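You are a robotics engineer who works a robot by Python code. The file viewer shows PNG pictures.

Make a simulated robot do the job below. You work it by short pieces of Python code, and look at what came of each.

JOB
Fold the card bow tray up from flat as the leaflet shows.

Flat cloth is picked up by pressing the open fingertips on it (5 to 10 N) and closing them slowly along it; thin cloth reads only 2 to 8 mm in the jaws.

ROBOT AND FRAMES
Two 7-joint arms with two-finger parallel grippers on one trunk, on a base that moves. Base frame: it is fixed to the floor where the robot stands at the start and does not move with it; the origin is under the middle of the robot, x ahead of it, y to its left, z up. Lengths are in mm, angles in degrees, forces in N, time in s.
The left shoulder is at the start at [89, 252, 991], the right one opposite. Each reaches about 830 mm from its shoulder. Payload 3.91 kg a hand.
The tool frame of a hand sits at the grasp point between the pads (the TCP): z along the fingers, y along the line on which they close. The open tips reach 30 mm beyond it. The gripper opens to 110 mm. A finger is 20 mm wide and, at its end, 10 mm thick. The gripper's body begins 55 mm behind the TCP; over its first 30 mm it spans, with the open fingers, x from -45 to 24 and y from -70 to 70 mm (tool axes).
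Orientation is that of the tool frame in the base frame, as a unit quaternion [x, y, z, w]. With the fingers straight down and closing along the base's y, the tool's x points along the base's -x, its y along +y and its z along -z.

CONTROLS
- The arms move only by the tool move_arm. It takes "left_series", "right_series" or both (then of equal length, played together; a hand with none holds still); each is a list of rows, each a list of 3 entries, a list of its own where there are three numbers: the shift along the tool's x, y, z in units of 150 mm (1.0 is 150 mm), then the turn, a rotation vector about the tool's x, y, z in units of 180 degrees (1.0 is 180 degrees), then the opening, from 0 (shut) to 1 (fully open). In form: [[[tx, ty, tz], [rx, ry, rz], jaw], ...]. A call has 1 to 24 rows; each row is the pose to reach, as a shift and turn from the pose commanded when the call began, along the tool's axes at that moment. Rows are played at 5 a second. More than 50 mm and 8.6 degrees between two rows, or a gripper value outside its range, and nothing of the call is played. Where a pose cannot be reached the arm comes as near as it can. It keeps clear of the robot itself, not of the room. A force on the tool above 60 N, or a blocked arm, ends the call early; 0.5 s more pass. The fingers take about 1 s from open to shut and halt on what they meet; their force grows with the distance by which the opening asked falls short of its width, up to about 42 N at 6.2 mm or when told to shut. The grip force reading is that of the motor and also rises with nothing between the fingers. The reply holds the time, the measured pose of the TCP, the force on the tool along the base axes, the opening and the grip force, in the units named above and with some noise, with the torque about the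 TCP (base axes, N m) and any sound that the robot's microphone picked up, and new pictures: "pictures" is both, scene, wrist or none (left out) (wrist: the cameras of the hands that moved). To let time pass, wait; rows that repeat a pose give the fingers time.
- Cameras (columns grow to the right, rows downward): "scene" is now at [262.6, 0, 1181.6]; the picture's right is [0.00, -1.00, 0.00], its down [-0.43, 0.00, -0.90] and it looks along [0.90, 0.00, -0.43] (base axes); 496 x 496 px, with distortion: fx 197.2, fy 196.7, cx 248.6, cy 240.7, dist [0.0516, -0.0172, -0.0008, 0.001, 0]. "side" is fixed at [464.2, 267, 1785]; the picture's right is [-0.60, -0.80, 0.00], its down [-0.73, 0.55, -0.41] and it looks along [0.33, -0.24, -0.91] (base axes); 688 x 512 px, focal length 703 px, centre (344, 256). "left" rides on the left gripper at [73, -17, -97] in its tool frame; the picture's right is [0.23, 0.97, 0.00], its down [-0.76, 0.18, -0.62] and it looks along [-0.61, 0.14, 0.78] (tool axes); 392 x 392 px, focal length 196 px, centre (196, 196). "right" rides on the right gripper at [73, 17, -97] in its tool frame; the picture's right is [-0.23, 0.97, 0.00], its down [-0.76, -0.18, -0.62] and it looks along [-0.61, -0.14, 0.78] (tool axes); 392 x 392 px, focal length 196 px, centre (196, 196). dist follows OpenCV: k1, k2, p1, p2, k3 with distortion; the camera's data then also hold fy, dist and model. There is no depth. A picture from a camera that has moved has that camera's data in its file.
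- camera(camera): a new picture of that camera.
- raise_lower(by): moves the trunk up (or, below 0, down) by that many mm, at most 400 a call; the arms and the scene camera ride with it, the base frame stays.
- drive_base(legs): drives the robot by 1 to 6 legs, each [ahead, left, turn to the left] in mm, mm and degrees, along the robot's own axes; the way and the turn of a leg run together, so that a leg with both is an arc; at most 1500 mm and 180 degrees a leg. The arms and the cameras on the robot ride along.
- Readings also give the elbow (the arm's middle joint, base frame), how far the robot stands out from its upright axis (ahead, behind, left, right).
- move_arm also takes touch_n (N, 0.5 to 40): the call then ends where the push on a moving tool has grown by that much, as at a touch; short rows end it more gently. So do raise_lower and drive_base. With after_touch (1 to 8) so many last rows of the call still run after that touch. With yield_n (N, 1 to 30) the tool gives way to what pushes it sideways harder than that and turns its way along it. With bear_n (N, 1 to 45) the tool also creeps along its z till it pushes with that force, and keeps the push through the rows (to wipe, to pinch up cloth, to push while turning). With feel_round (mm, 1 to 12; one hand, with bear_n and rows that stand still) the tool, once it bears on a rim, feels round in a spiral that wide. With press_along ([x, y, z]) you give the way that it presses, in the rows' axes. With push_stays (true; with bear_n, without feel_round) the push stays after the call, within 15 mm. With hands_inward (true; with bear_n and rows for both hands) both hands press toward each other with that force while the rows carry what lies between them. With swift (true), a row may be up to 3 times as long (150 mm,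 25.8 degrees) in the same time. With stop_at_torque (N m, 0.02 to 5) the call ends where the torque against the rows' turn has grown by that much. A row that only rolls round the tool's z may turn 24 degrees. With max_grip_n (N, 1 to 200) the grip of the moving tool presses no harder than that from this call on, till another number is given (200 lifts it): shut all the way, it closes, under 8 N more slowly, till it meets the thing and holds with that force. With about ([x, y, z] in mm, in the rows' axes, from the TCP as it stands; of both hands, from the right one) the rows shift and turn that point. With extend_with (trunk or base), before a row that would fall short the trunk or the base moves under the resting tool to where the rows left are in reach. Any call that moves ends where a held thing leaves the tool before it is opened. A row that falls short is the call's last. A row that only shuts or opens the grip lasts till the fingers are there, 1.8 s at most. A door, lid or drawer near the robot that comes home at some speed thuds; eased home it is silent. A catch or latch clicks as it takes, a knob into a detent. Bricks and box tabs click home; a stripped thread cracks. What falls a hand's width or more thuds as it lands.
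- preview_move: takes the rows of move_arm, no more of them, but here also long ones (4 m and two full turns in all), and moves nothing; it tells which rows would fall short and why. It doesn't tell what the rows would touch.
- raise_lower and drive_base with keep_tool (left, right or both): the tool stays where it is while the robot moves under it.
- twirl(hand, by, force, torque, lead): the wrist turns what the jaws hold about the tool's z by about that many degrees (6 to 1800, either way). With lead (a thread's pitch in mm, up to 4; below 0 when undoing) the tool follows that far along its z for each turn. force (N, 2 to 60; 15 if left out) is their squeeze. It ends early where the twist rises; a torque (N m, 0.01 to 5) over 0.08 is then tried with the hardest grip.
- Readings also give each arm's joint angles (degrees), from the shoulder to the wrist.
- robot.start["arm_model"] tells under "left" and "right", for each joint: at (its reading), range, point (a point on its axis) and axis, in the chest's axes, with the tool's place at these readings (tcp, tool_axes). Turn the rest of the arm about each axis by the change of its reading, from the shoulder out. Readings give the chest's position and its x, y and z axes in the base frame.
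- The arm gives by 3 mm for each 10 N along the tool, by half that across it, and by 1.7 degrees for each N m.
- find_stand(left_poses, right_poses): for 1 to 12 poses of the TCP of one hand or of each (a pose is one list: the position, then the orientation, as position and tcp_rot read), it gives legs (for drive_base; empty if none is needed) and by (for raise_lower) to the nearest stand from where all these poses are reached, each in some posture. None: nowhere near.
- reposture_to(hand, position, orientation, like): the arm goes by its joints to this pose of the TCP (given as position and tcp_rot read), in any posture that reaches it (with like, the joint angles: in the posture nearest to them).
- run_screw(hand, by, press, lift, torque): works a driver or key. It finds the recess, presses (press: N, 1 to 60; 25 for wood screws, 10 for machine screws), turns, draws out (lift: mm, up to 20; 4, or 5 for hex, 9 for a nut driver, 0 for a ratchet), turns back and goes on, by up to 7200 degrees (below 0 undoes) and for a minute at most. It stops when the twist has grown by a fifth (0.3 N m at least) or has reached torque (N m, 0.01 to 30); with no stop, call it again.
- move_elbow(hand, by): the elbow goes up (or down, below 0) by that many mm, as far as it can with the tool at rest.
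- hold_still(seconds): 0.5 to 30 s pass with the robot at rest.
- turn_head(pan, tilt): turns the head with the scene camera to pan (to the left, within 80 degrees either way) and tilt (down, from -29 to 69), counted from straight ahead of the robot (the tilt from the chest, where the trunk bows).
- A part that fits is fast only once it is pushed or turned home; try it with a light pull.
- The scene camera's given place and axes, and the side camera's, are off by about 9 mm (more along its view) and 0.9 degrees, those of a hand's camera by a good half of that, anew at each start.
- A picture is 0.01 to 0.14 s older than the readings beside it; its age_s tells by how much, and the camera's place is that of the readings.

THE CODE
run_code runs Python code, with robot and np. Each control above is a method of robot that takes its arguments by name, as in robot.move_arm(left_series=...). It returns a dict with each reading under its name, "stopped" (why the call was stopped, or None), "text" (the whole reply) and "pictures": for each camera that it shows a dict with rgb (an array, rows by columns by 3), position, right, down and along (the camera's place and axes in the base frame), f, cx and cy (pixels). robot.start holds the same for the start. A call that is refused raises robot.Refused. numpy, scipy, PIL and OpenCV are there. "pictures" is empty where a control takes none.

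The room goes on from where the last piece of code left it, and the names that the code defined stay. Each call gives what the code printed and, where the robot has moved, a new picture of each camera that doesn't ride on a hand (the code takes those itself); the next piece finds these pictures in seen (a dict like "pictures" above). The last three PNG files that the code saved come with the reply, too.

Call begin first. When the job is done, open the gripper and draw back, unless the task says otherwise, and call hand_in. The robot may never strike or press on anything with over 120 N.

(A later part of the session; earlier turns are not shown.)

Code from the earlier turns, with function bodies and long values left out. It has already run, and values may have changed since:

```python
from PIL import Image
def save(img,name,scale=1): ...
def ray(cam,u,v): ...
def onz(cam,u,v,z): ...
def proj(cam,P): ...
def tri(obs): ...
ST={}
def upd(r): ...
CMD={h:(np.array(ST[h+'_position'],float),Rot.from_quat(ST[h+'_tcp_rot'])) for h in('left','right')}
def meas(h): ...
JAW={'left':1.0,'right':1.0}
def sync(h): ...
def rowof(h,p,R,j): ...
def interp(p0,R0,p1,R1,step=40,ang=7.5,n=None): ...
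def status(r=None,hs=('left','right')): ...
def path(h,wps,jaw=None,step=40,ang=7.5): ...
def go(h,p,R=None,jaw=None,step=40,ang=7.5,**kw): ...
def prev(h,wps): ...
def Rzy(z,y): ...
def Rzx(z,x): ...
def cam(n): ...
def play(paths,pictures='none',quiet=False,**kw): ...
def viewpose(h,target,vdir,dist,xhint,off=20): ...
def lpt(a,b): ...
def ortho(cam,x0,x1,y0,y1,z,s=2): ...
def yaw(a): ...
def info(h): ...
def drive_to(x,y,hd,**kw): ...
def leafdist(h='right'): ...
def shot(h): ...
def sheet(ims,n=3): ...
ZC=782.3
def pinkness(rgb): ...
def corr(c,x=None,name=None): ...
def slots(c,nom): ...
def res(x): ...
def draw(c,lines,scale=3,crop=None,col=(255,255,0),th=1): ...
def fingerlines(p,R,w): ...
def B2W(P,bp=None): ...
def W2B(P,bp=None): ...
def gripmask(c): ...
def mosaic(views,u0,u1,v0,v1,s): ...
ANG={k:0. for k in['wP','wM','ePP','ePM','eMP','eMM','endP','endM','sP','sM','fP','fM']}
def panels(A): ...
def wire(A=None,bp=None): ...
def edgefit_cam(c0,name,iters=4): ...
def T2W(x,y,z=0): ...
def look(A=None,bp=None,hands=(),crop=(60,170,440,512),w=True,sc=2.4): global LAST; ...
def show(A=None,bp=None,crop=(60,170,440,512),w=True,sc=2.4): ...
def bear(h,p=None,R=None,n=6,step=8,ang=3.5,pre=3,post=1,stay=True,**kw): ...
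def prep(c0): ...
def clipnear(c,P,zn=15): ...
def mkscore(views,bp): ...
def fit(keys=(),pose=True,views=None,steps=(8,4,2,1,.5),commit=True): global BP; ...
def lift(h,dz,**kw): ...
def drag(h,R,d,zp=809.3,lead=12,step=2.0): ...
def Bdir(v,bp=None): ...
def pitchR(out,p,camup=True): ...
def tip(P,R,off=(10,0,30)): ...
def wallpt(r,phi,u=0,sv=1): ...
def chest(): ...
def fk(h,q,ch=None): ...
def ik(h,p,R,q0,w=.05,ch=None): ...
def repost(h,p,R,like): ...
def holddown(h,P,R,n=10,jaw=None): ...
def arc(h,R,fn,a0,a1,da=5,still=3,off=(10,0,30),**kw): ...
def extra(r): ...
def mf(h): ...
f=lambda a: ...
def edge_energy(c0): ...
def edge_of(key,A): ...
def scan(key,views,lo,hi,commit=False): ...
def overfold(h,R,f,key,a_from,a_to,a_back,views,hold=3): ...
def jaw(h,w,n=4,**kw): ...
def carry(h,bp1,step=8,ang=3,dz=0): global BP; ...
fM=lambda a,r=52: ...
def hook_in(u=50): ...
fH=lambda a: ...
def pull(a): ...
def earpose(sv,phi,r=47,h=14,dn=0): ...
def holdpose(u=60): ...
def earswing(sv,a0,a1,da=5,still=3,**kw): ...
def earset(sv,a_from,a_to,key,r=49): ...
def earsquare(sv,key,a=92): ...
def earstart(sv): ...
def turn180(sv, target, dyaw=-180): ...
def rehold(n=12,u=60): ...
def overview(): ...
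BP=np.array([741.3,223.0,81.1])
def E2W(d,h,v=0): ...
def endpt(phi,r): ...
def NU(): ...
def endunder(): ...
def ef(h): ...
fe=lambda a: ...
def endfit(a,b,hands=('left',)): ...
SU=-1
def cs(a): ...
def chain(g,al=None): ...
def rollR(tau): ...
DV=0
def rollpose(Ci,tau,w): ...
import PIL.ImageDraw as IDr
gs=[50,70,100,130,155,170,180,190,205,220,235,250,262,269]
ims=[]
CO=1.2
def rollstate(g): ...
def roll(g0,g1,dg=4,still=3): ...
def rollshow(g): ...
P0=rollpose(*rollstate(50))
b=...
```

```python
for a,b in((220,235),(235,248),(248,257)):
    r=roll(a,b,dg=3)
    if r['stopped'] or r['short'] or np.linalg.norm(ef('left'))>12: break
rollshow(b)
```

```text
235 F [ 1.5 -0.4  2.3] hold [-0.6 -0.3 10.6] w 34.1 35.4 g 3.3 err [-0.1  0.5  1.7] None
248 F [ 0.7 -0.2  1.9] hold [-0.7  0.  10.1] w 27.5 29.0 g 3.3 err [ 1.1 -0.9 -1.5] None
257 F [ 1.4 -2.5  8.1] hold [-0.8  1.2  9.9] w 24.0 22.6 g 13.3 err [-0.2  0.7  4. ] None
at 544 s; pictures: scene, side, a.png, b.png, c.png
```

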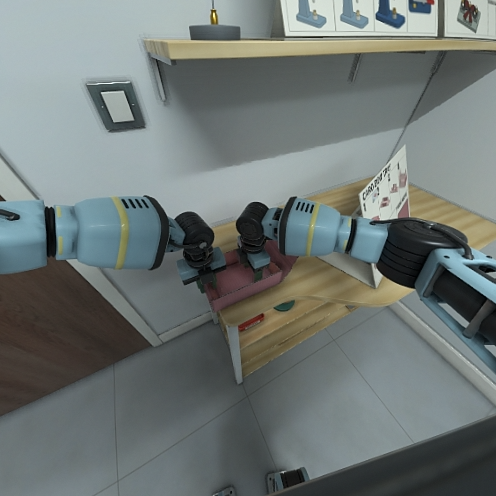

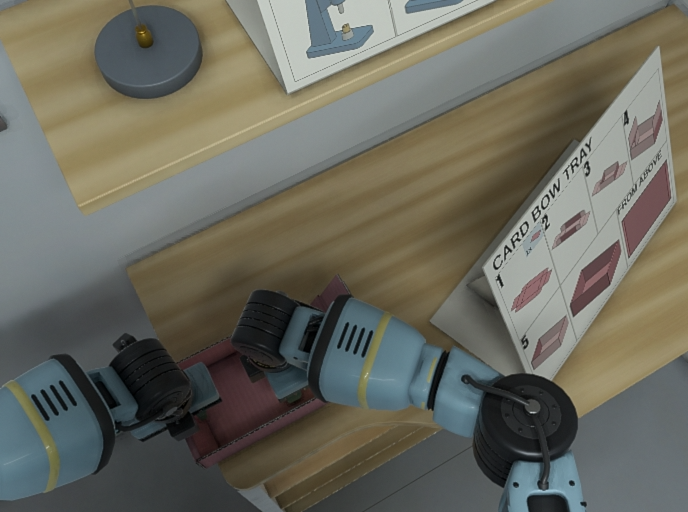

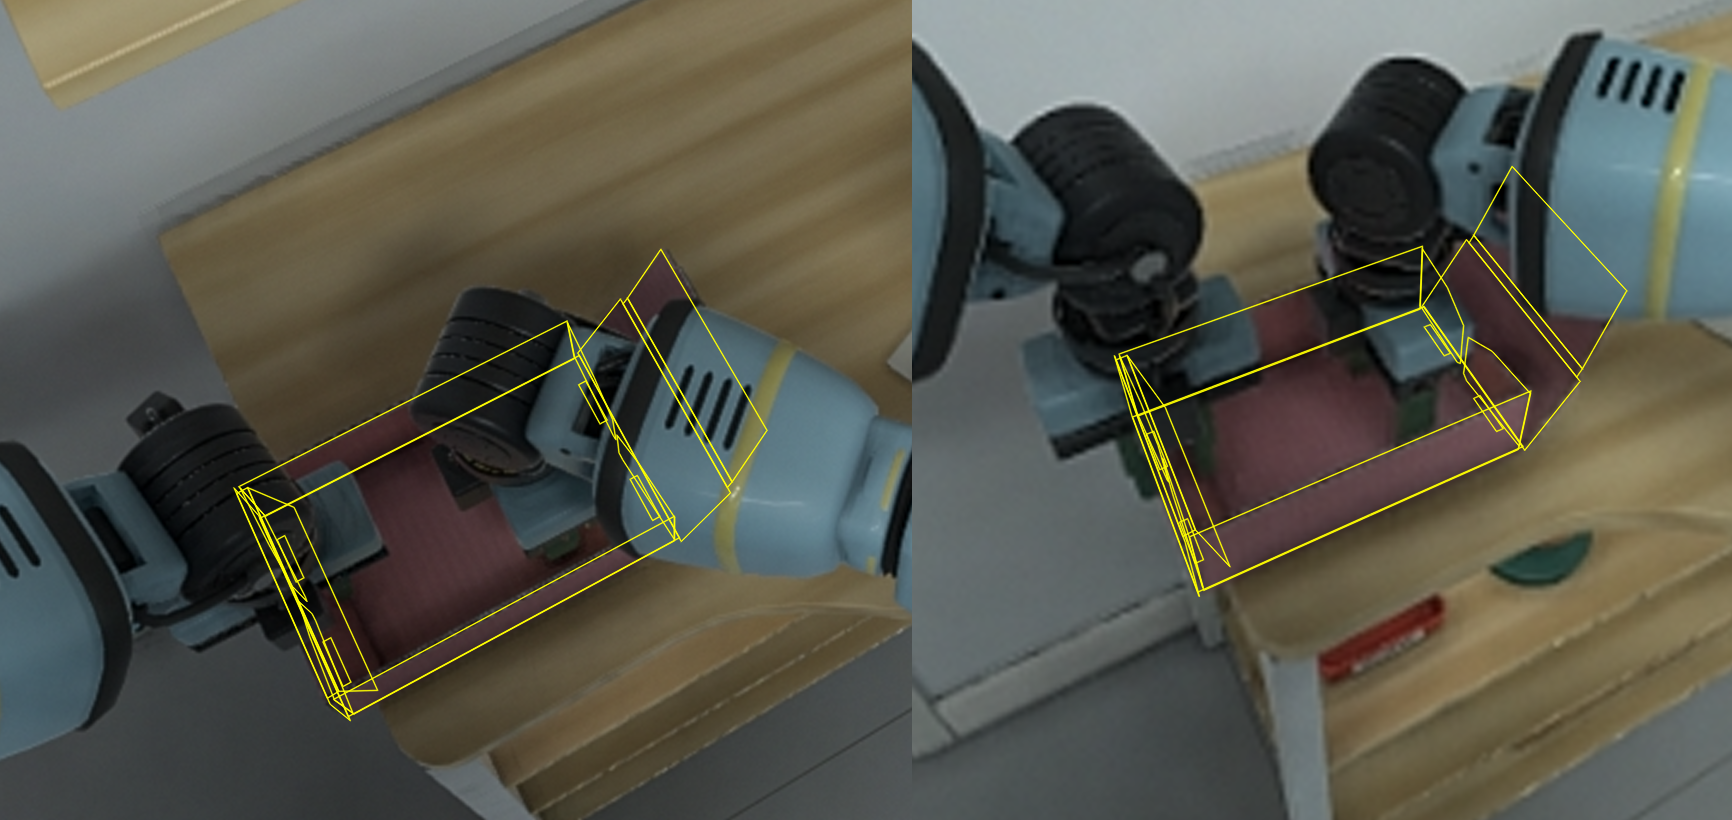

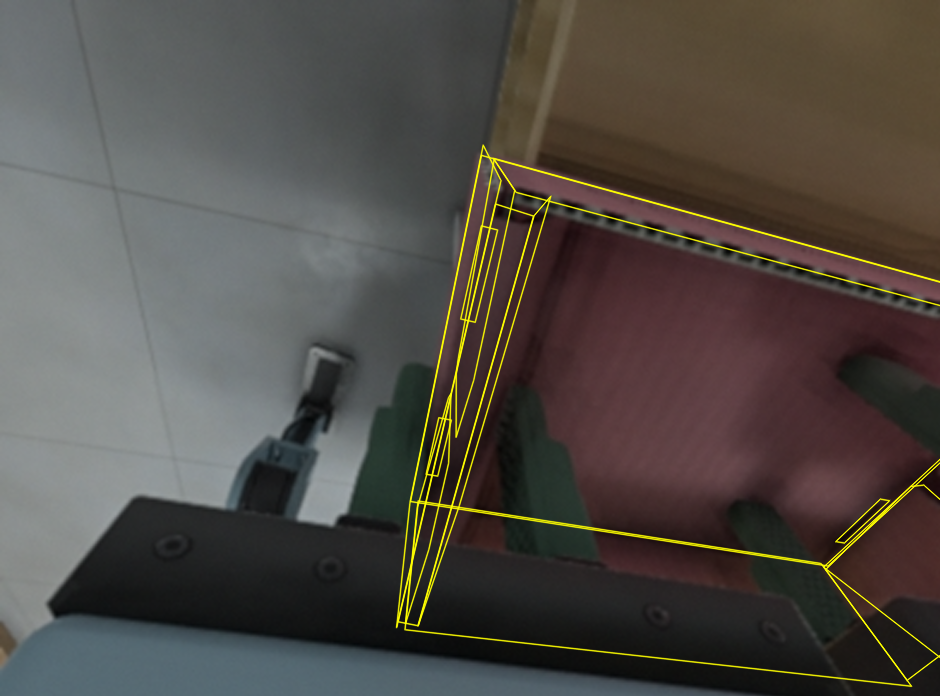

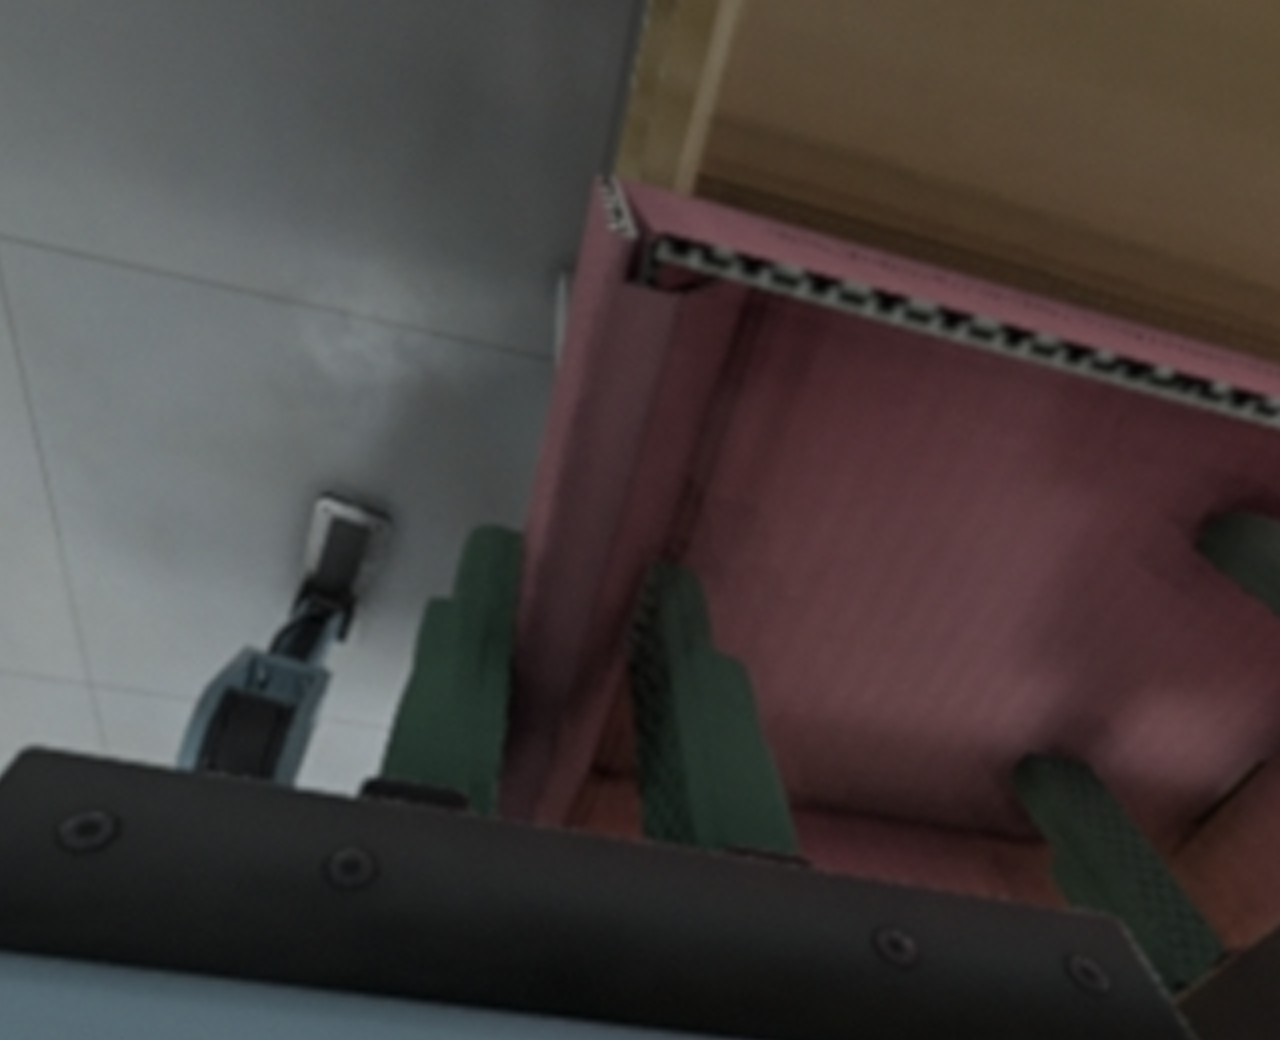

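```python
def squeeze(w,htip,co=1.2,wc=None,n=4,**kw):
    wc=w if wc is None else wc
    p=E2W(co-wc/2,htip+30,DV);R=rollR(0)
    r=play({'left':[(p,R,JAW['left'])]+[(p,R,w/110)]*n},quiet=True,**kw)
    e=Bdir(meas('left')[0]-CMD['left'][0],[0,0,-BP[2]])*[SU,1,1]
    print(w,'F',ef('left'),'hold',ef('right'),'w',ST['left_width'],'g',ST['left_gripper_force'],'err',e,r['stopped']);return r
h0=meas('left')[0][2]-ZC+1.1-30;print(h0)
for w in(19.4,16.2,13.0):
    r=squeeze(w,h0)
    if r['stopped'] or extra(r) or ST['left_gripper_force']>35: break
rollshow(265)
```

```text
18.1
19.4 F [-1.3 -0.7  0.9] hold [-0.6  0.1 10.2] w 21.2 g 13.2 err [-1.9  0.3  2.1] None
16.2 F [-2.   0.1  3.4] hold [-0.6  0.  10.5] w 18.6 g 13.6 err [-1.3 -0.9  2.2] None
13.0 F [-1.3  1.   5.3] hold [-0.8 -0.  10.7] w 15.6 g 17.1 err [-1.9 -1.1  3.5] None
at 548 s; pictures: scene, side, a.png, b.png, c.png
```

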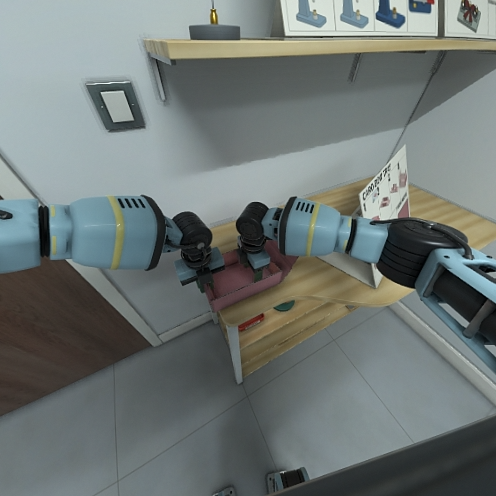

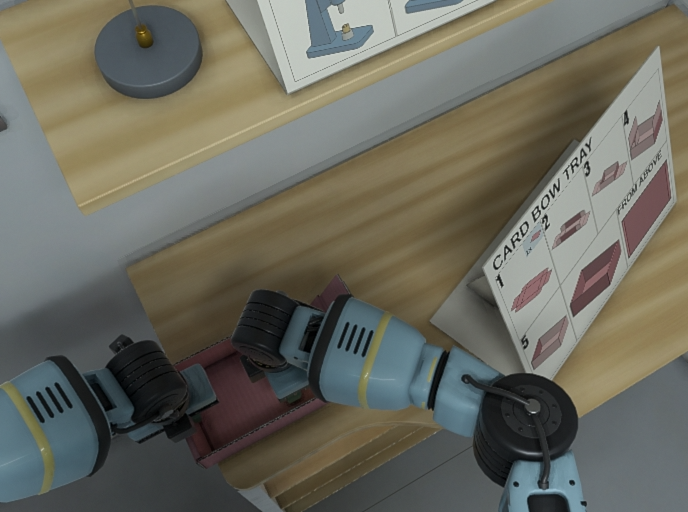

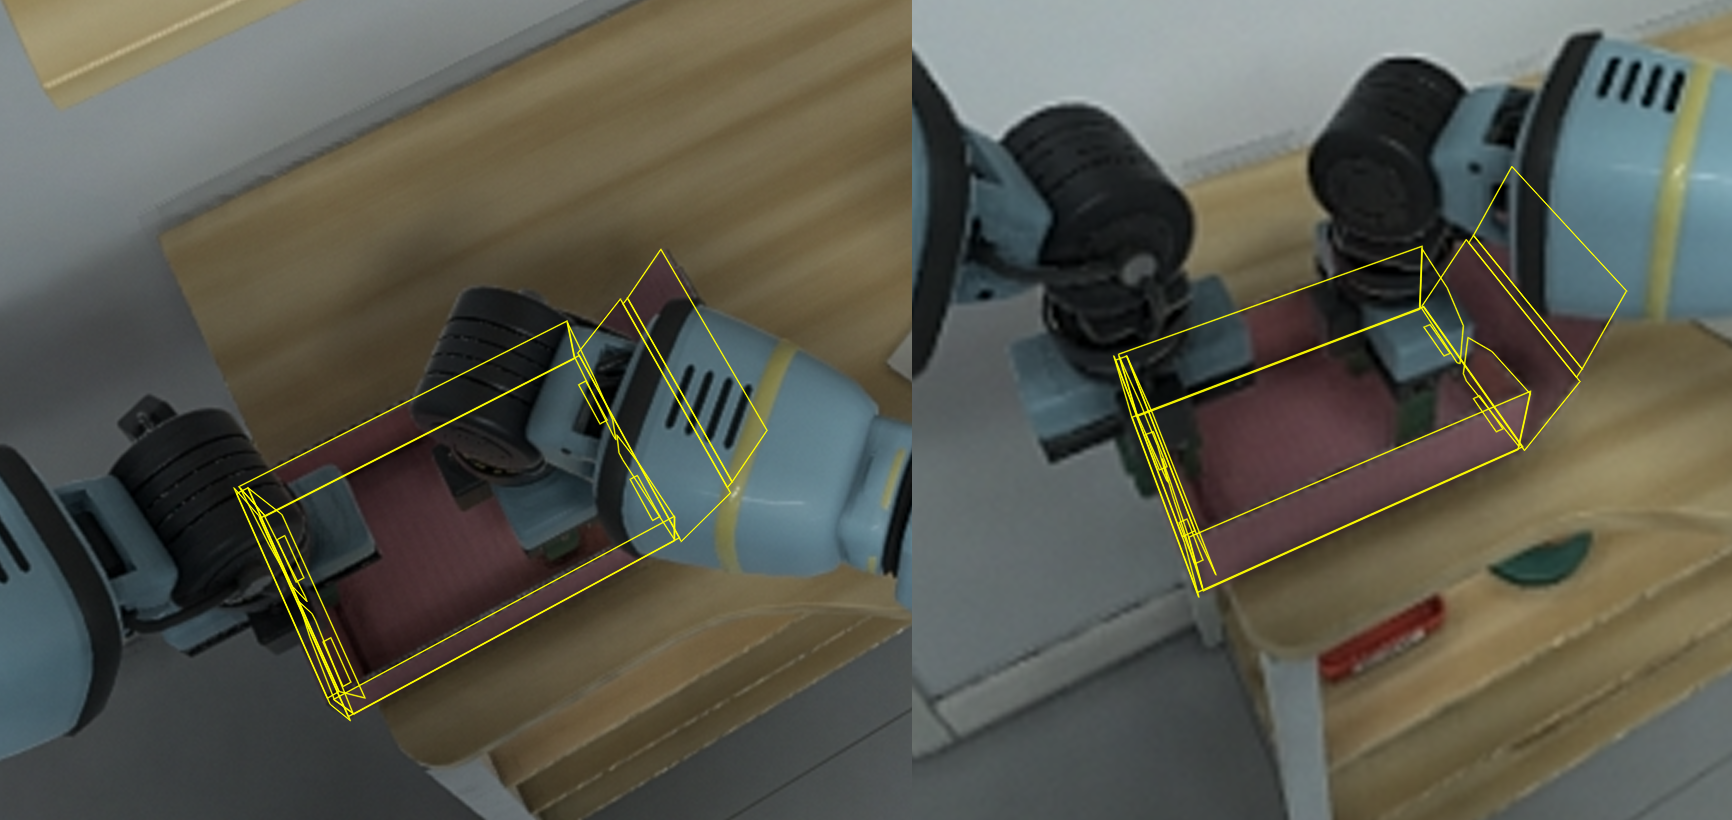

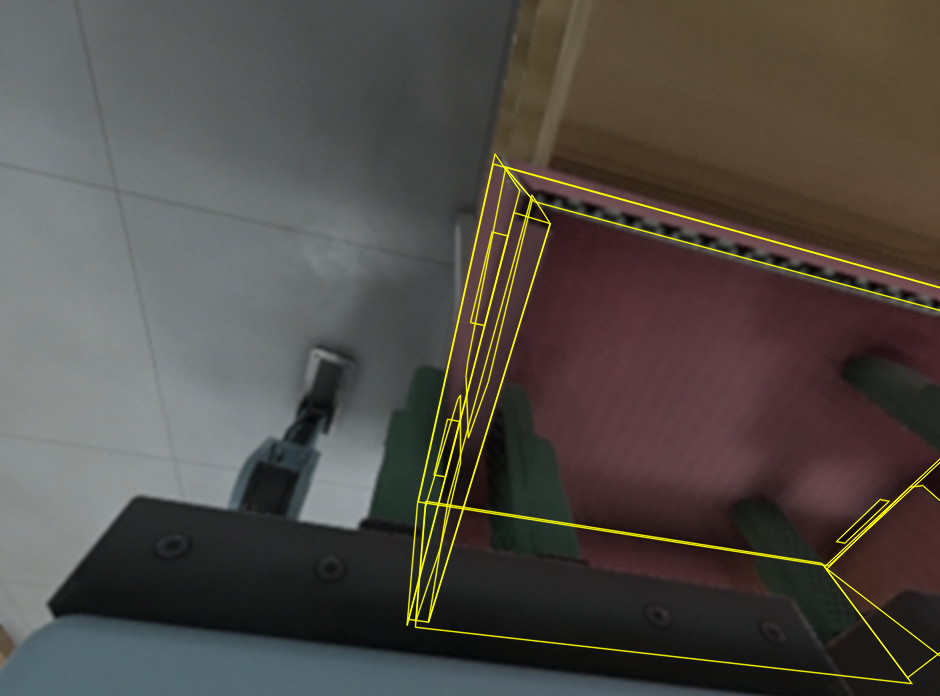

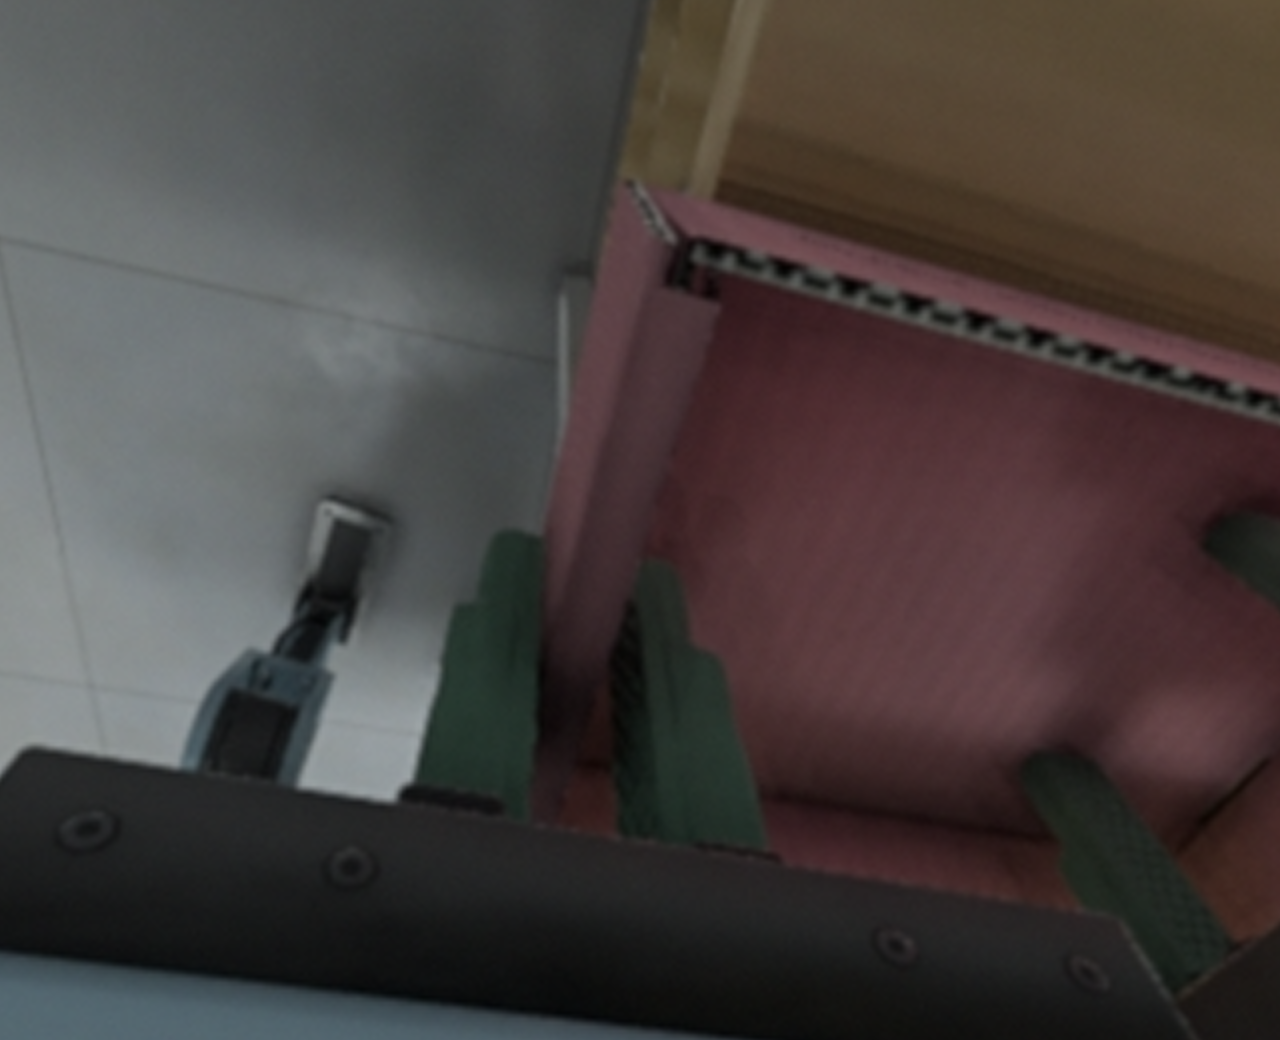

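```python
for w,wc in((9.8,11.5),(6.6,9.8)):
    r=squeeze(w,h0+1.5,wc=wc)
    if r['stopped'] or extra(r) or ST['left_gripper_force']>35: break
rollshow(270)
```

```text
! heard: click, click | stopped in row 3 (left hand): the held thing left the tool; the commanded pose is now the measured one
9.8 F [-0.8  0.8  2.4] hold [-0.2 -1.1 11.9] w 13.3 g 0.1 err [-0.  0.  0.] stopped in row 3 (left hand): the held thing left the tool; the commanded pose is now the measured one
at 549 s; pictures: scene, side, a.png, b.png, c.png
```

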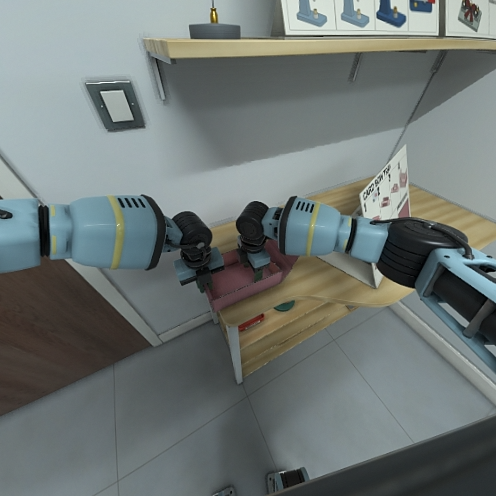

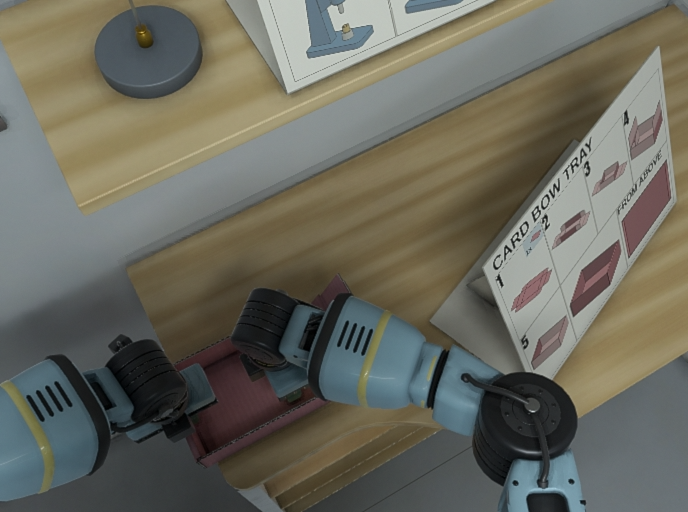

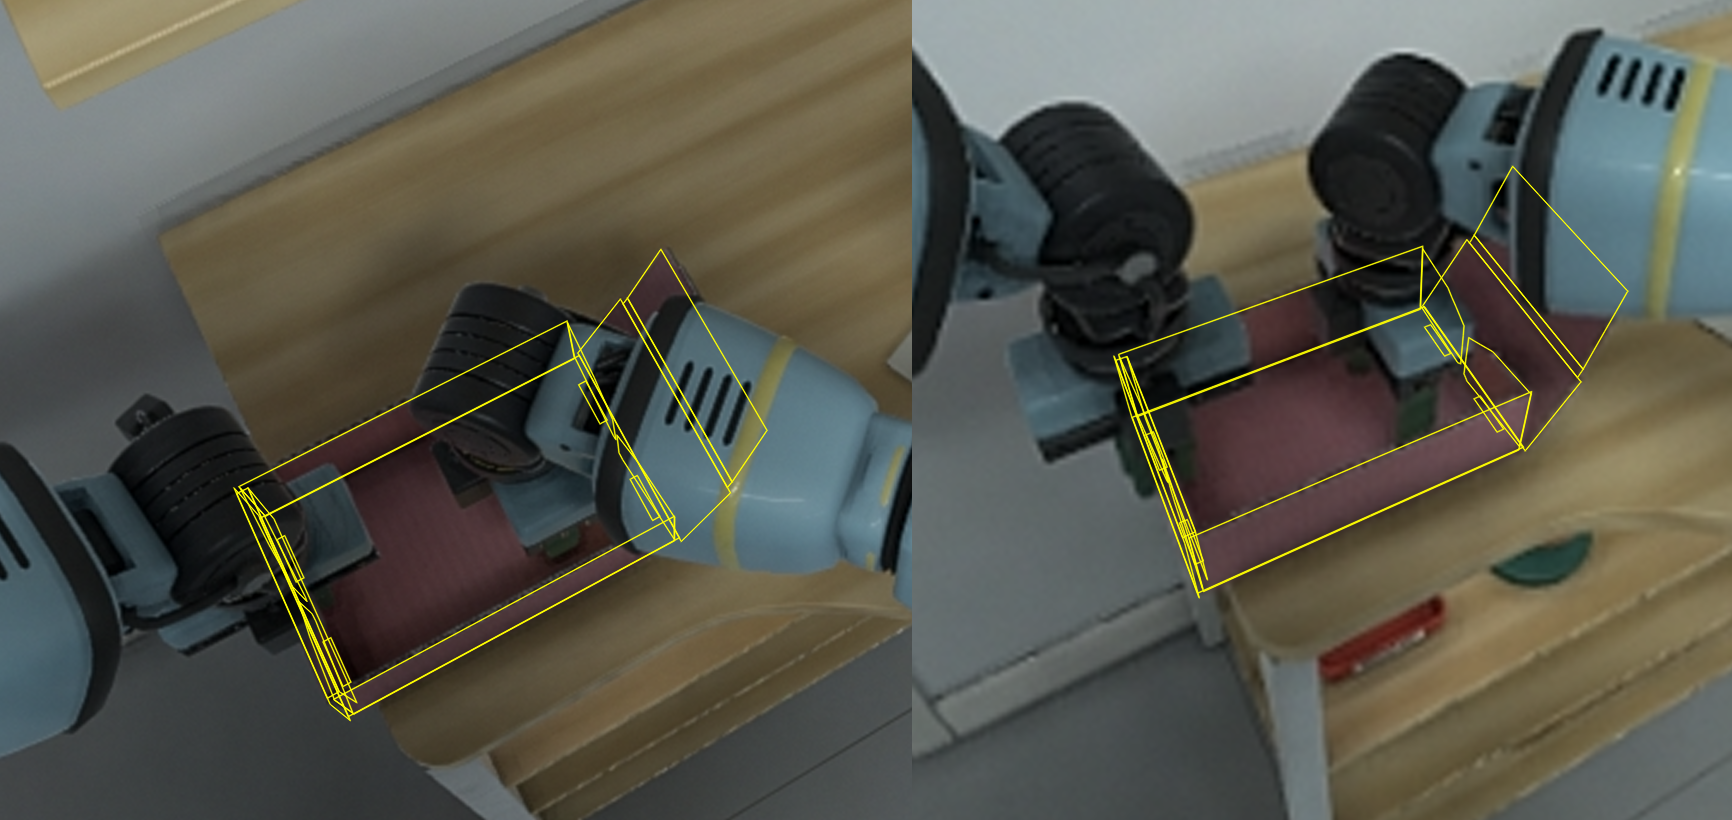

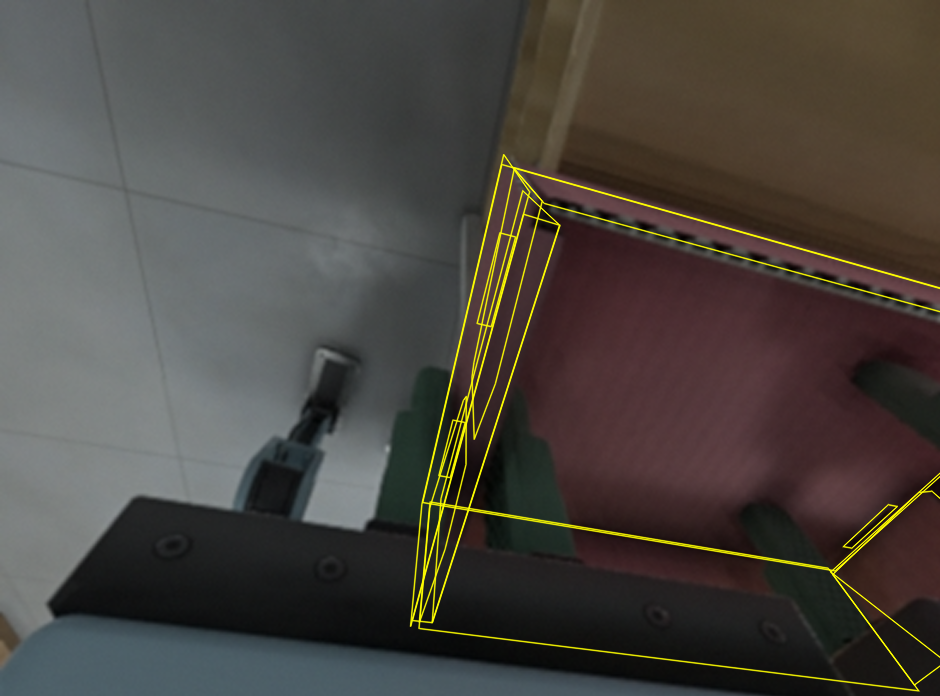

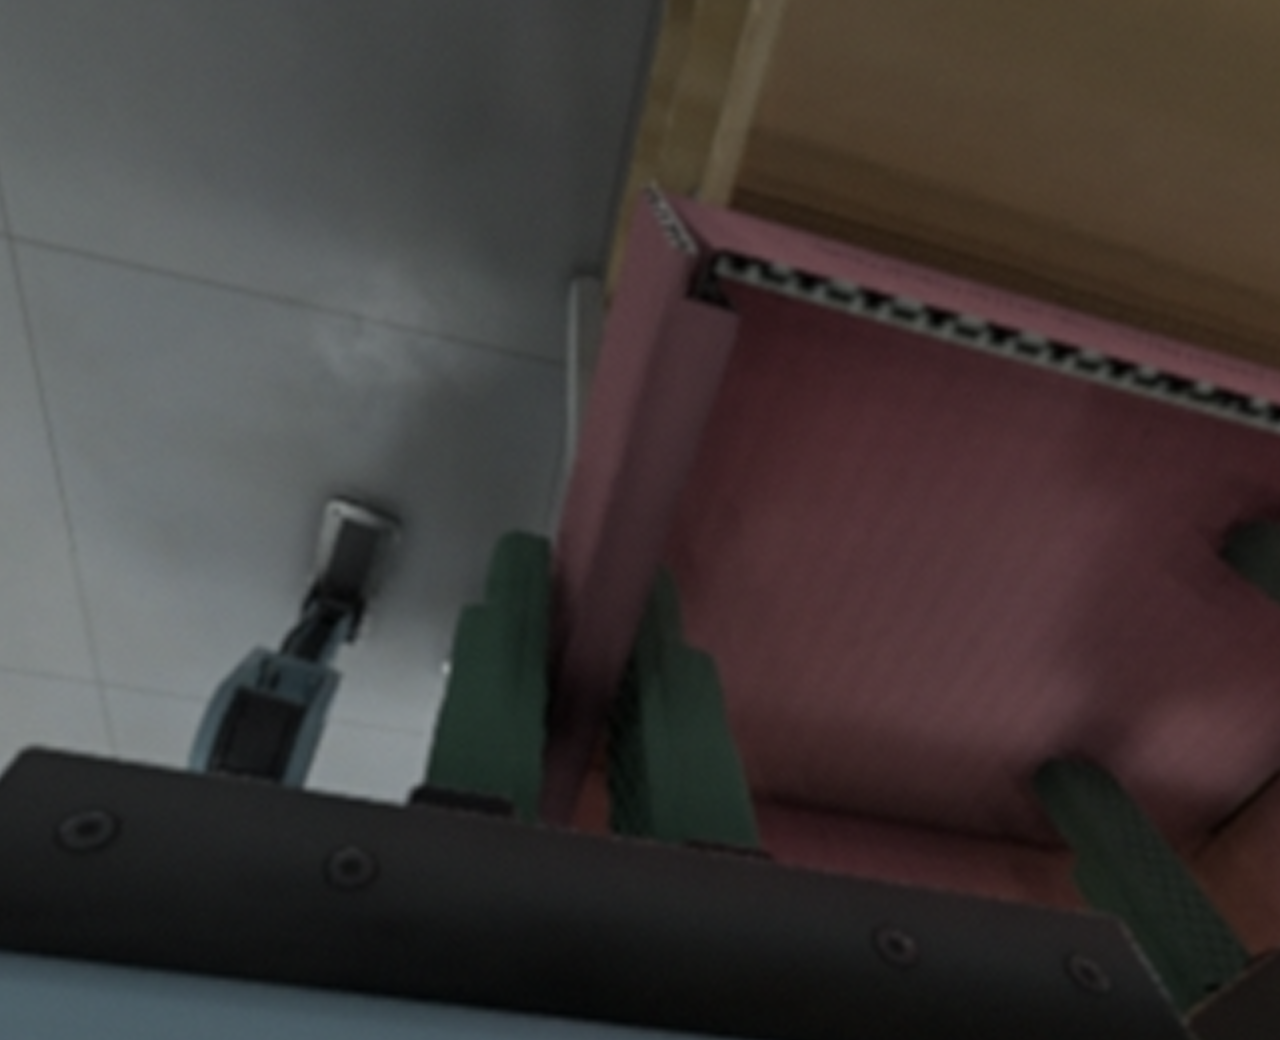

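```python
JAW['left']=13.3/110
p=E2W(-3.5,h0+32,0)
for w in(17,21,28): 
    r=play({'left':[(p,rollR(0),w/110)]*3})
lift('left',75,step=12)
ANG.update(endM=90,sM=90,fM=90)
go('left',B2W([SU*140,0,125]),Rzx([0,0,-1],Bdir([-SU,0,0])),jaw=.8);robot.hold_still(seconds=2)
look(hands=['left','right']);fit(['endM'],commit=False);show()
save(draw(corr(LAST['left']),[],4,(60,0,360,260)),'c.png')
```

```text
left [755.4 327.8 830.5] z [0.0, -0.0, -1.0] F [0.0, -0.5, -0.3] w 17.5 g 0.0 err [-0.8 -0.  -0.8]
left [755.4 327.8 830.7] z [0.0, -0.0, -1.0] F [0.2, -0.1, -1.0] w 21.2 g 0.0 err [-0.8 -0.  -0.6]
left [755.4 327.9 830.9] z [0.0, -0.0, -1.0] F [0.9, -0.6, -0.3] w 28.4 g 0.1 err [-0.8  0.1 -0.4]
left [757.4 327.6 906.4] z [0.0, -0.0, -1.0] F [0.0, 0.0, 0.0] w 28.4 g 0.0 err [ 1.2 -0.2  0.1]
left [760.7 363.1 905.8] z [-0.0, -0.0, -1.0] F [0.4, 0.1, 0.2] w 88.5 g 0.0 err [-0.8  0.9 -1.5]
fit [740.2 222.8 261. ] {'wP': 89, 'wM': 89, 'ePP': 92, 'ePM': 94, 'eMP': 92, 'eMM': 92, 'endP': 59, 'endM': 88, 'sP': 5, 'sM': 90, 'fP': 5, 'fM': 90} 59953
at 558 s; pictures: scene, side, a.png, b.png, c.png
```

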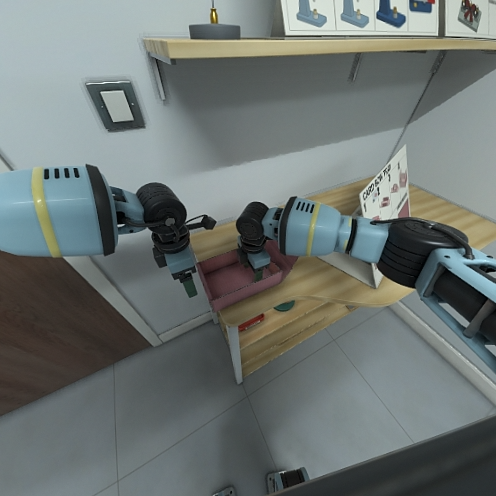

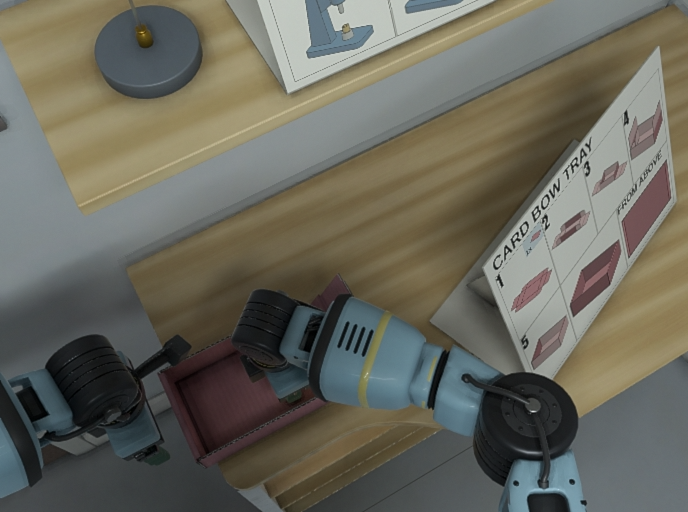

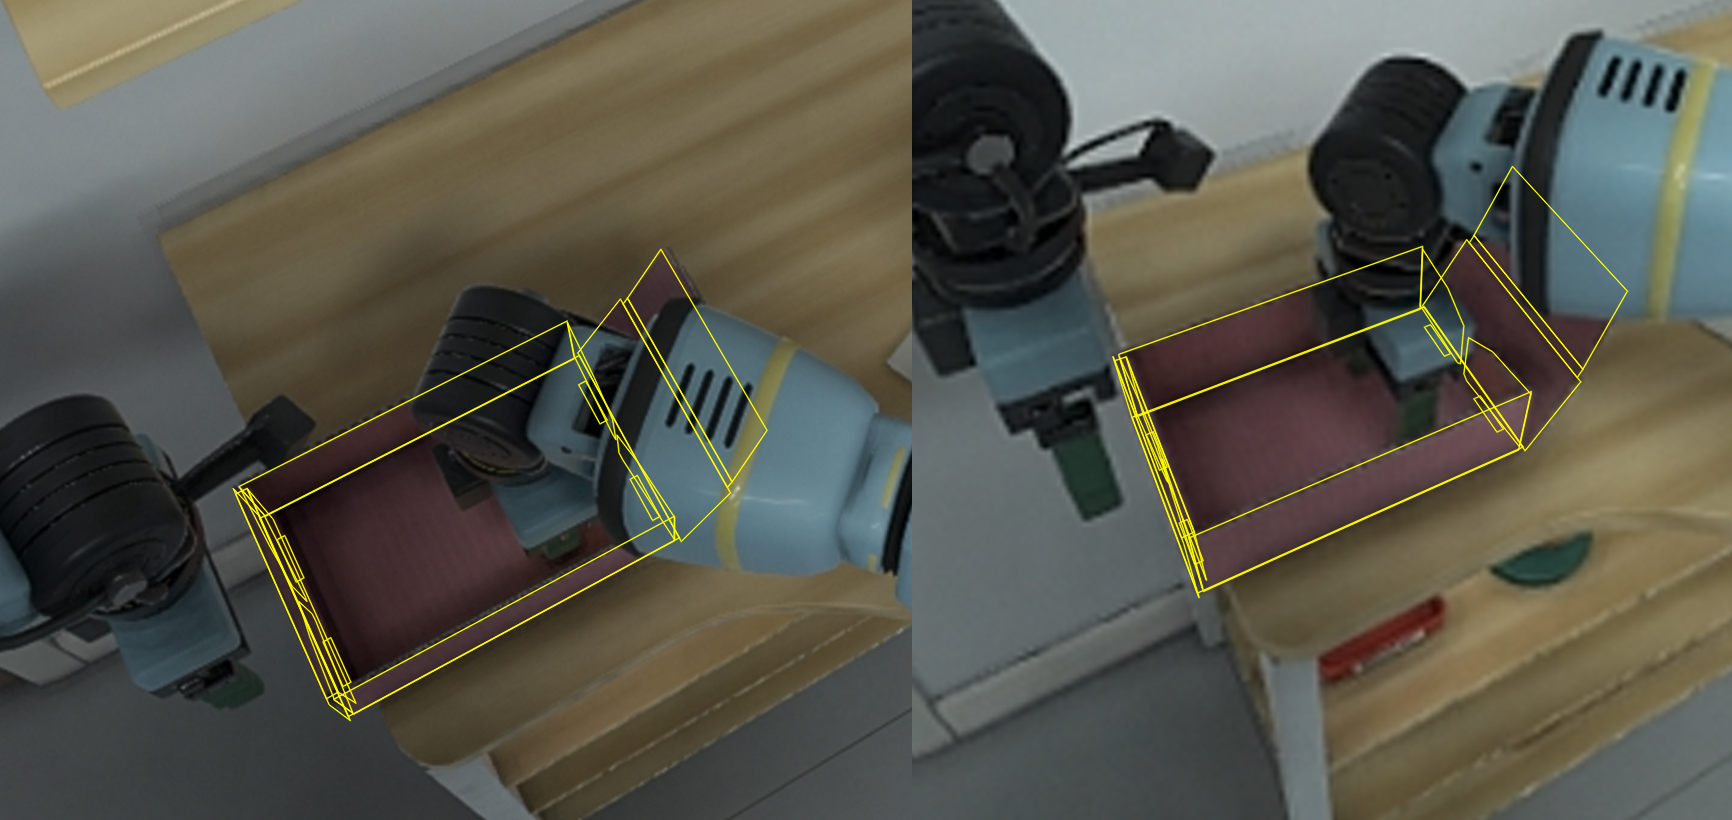

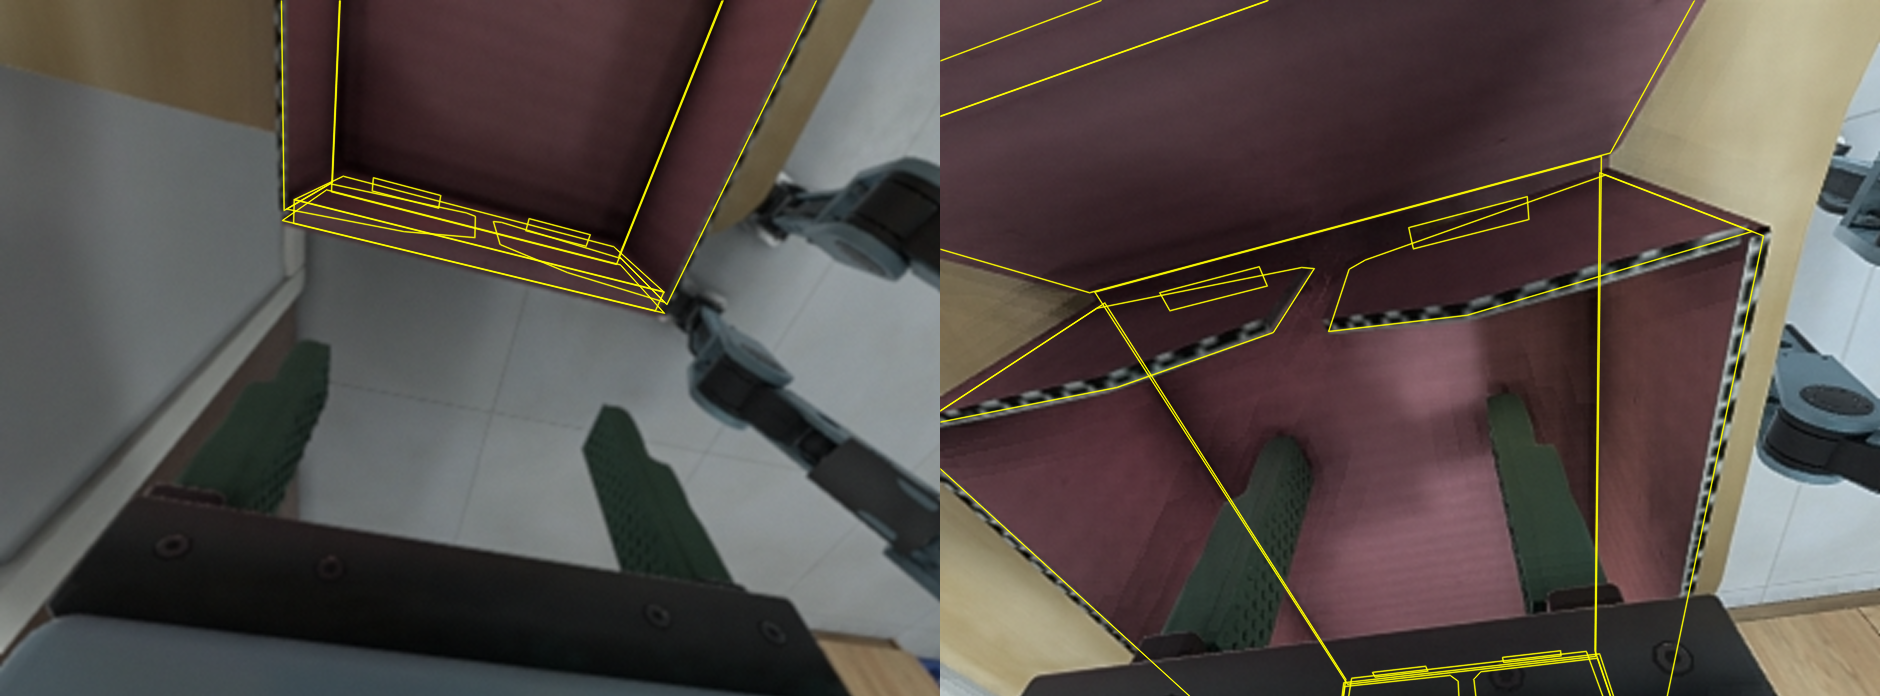

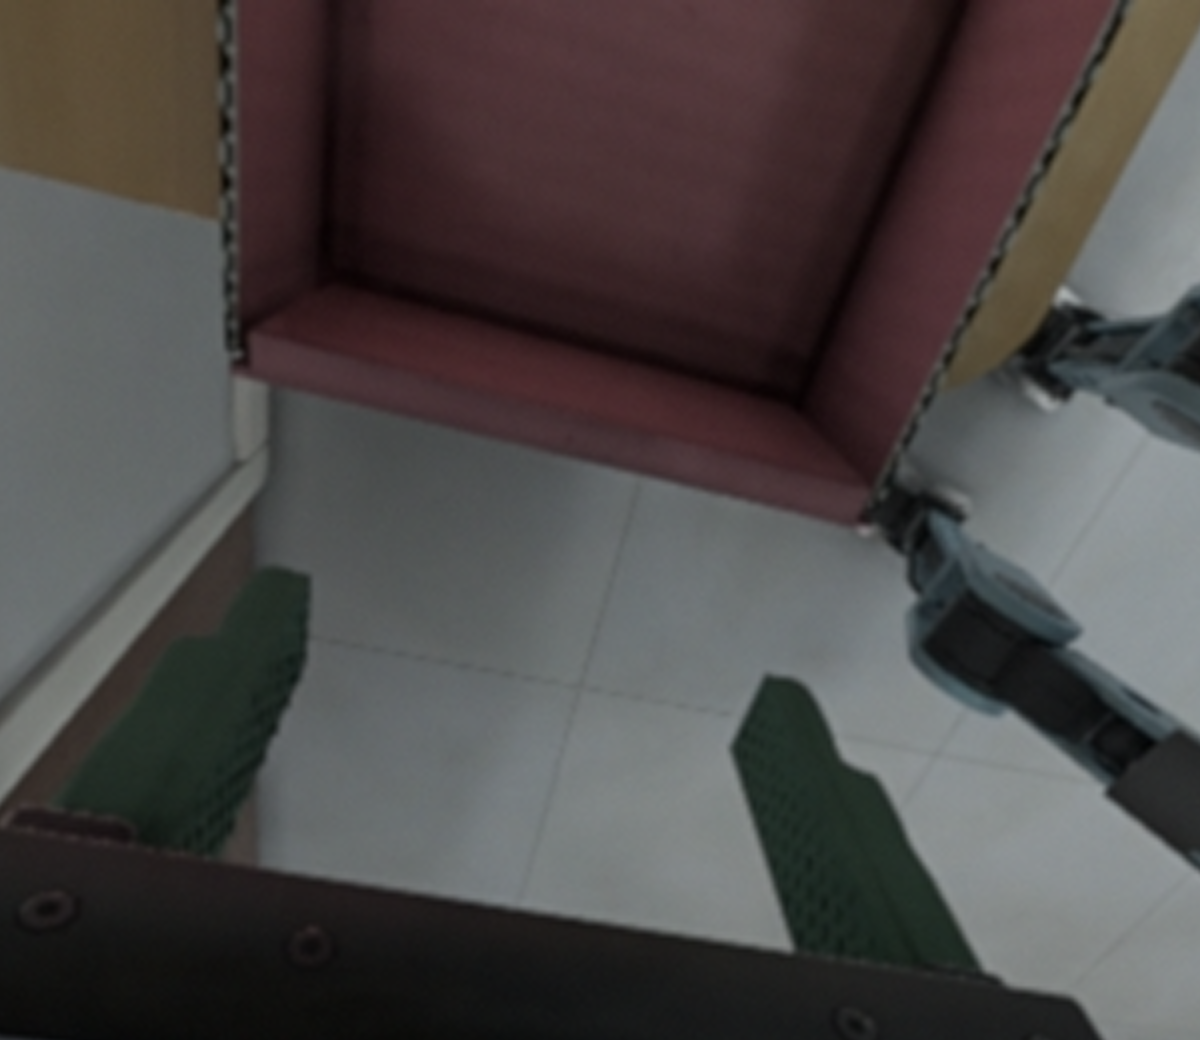

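```python
BP=np.array([740.5,223.2,261.1])
go('left',[790,530,950],quiet=True)
lift('right',20,step=8,quiet=True)
go('right',B2W([-SU*20,0,60]),step=12,quiet=True)
lift('right',68,quiet=True)
t=T2W(124,-96)
turn180(1,[t[0],t[1],81.5])
look(hands=['right']);fit(['endP'])
SU=1
rehold(14,u=55)
go('left',B2W([SU*165,0,175]),Rzx([0,0,-1],Bdir([-SU,0,0])),quiet=True);robot.hold_still(seconds=.6)
look(hands=['left','right']);fit(['endP','sP+fP'])
for k in('wP','wM'): scan(k,['left','right','side'],80,100)
for k in('ePP','ePM'): scan(k,['left','side'],80,110,commit=True)
show()
save(draw(corr(LAST['left']),[],4,(60,0,360,260)),'c.png')
```

```text
right q [107.1, 4.6, -81.5, 52.6, 78.5, -90.9, -56.5] elbow [514.6, 111.8, 1098.9]
198
right [809.  214.9 843.7] z [0.0, 0.0, -1.0] F [0.2, -0.8, 0.5] w 30.0 g 0.1 err [2.8 2.  6.4]
right [809.  215.  843.7] z [0.0, 0.0, -1.0] F [-0.1, 0.0, 0.2] w 3.0 g 0.9 err [2.8 2.1 6.4]
right [731.7 156.4 843.2] z [-0.0, -0.0, -1.0] F [0.0, -0.3, -0.8] w 3.0 g 1.6 err [1.7 0.9 5.9]
141
right [675.6 228.8 843.4] z [-0.01, 0.0, -1.0] F [-0.7, -0.5, 0.9] w 3.0 g 1.0 err [ 1.7 -0.4  6.1]
right q [89.2, 22.0, -72.6, 94.5, 65.7, -98.0, 143.0] elbow [441.5, 35.4, 1003.9]
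fit [740.6 219.4  80.8] {'wP': 89, 'wM': 89, 'ePP': 92, 'ePM': 94, 'eMP': 92, 'eMM': 92, 'endP': 57, 'endM': 90, 'sP': 5, 'sM': 90, 'fP': 5, 'fM': 90} 36540
right q [105.8, 22.9, -80.9, 79.9, 79.8, -93.2, -47.4] elbow [462.3, 20.9, 1088.7]
149
right [733.8 166.  813.5] z [0.0, -0.0, -1.0] F [0.1, -0.5, 12.0] w 61.0 g 0.2 err [ 2.   0.9 13.3]
[0.02, 0.17, 0.01]
146
fit [742.1 219.9  81.2] {'wP': 89, 'wM': 89, 'ePP': 92, 'ePM': 94, 'eMP': 92, 'eMM': 92, 'endP': 59, 'endM': 90, 'sP': 4, 'sM': 90, 'fP': 4, 'fM': 90} 50360
wP {'left': (88.3, 2.6), 'right': (90.0, 4.9), 'side': (89.8, 9.1)}
wM {'left': (90.6, 1.0), 'right': (90.2, 4.2), 'side': (89.5, 5.9)}
ePP {'left': (91.7, 10.0), 'side': (91.0, 9.4)}
ePM {'left': (94.7, 8.7), 'side': (94.0, 8.2)}
at 598 s; pictures: scene, side, a.png, b.png, c.png
```

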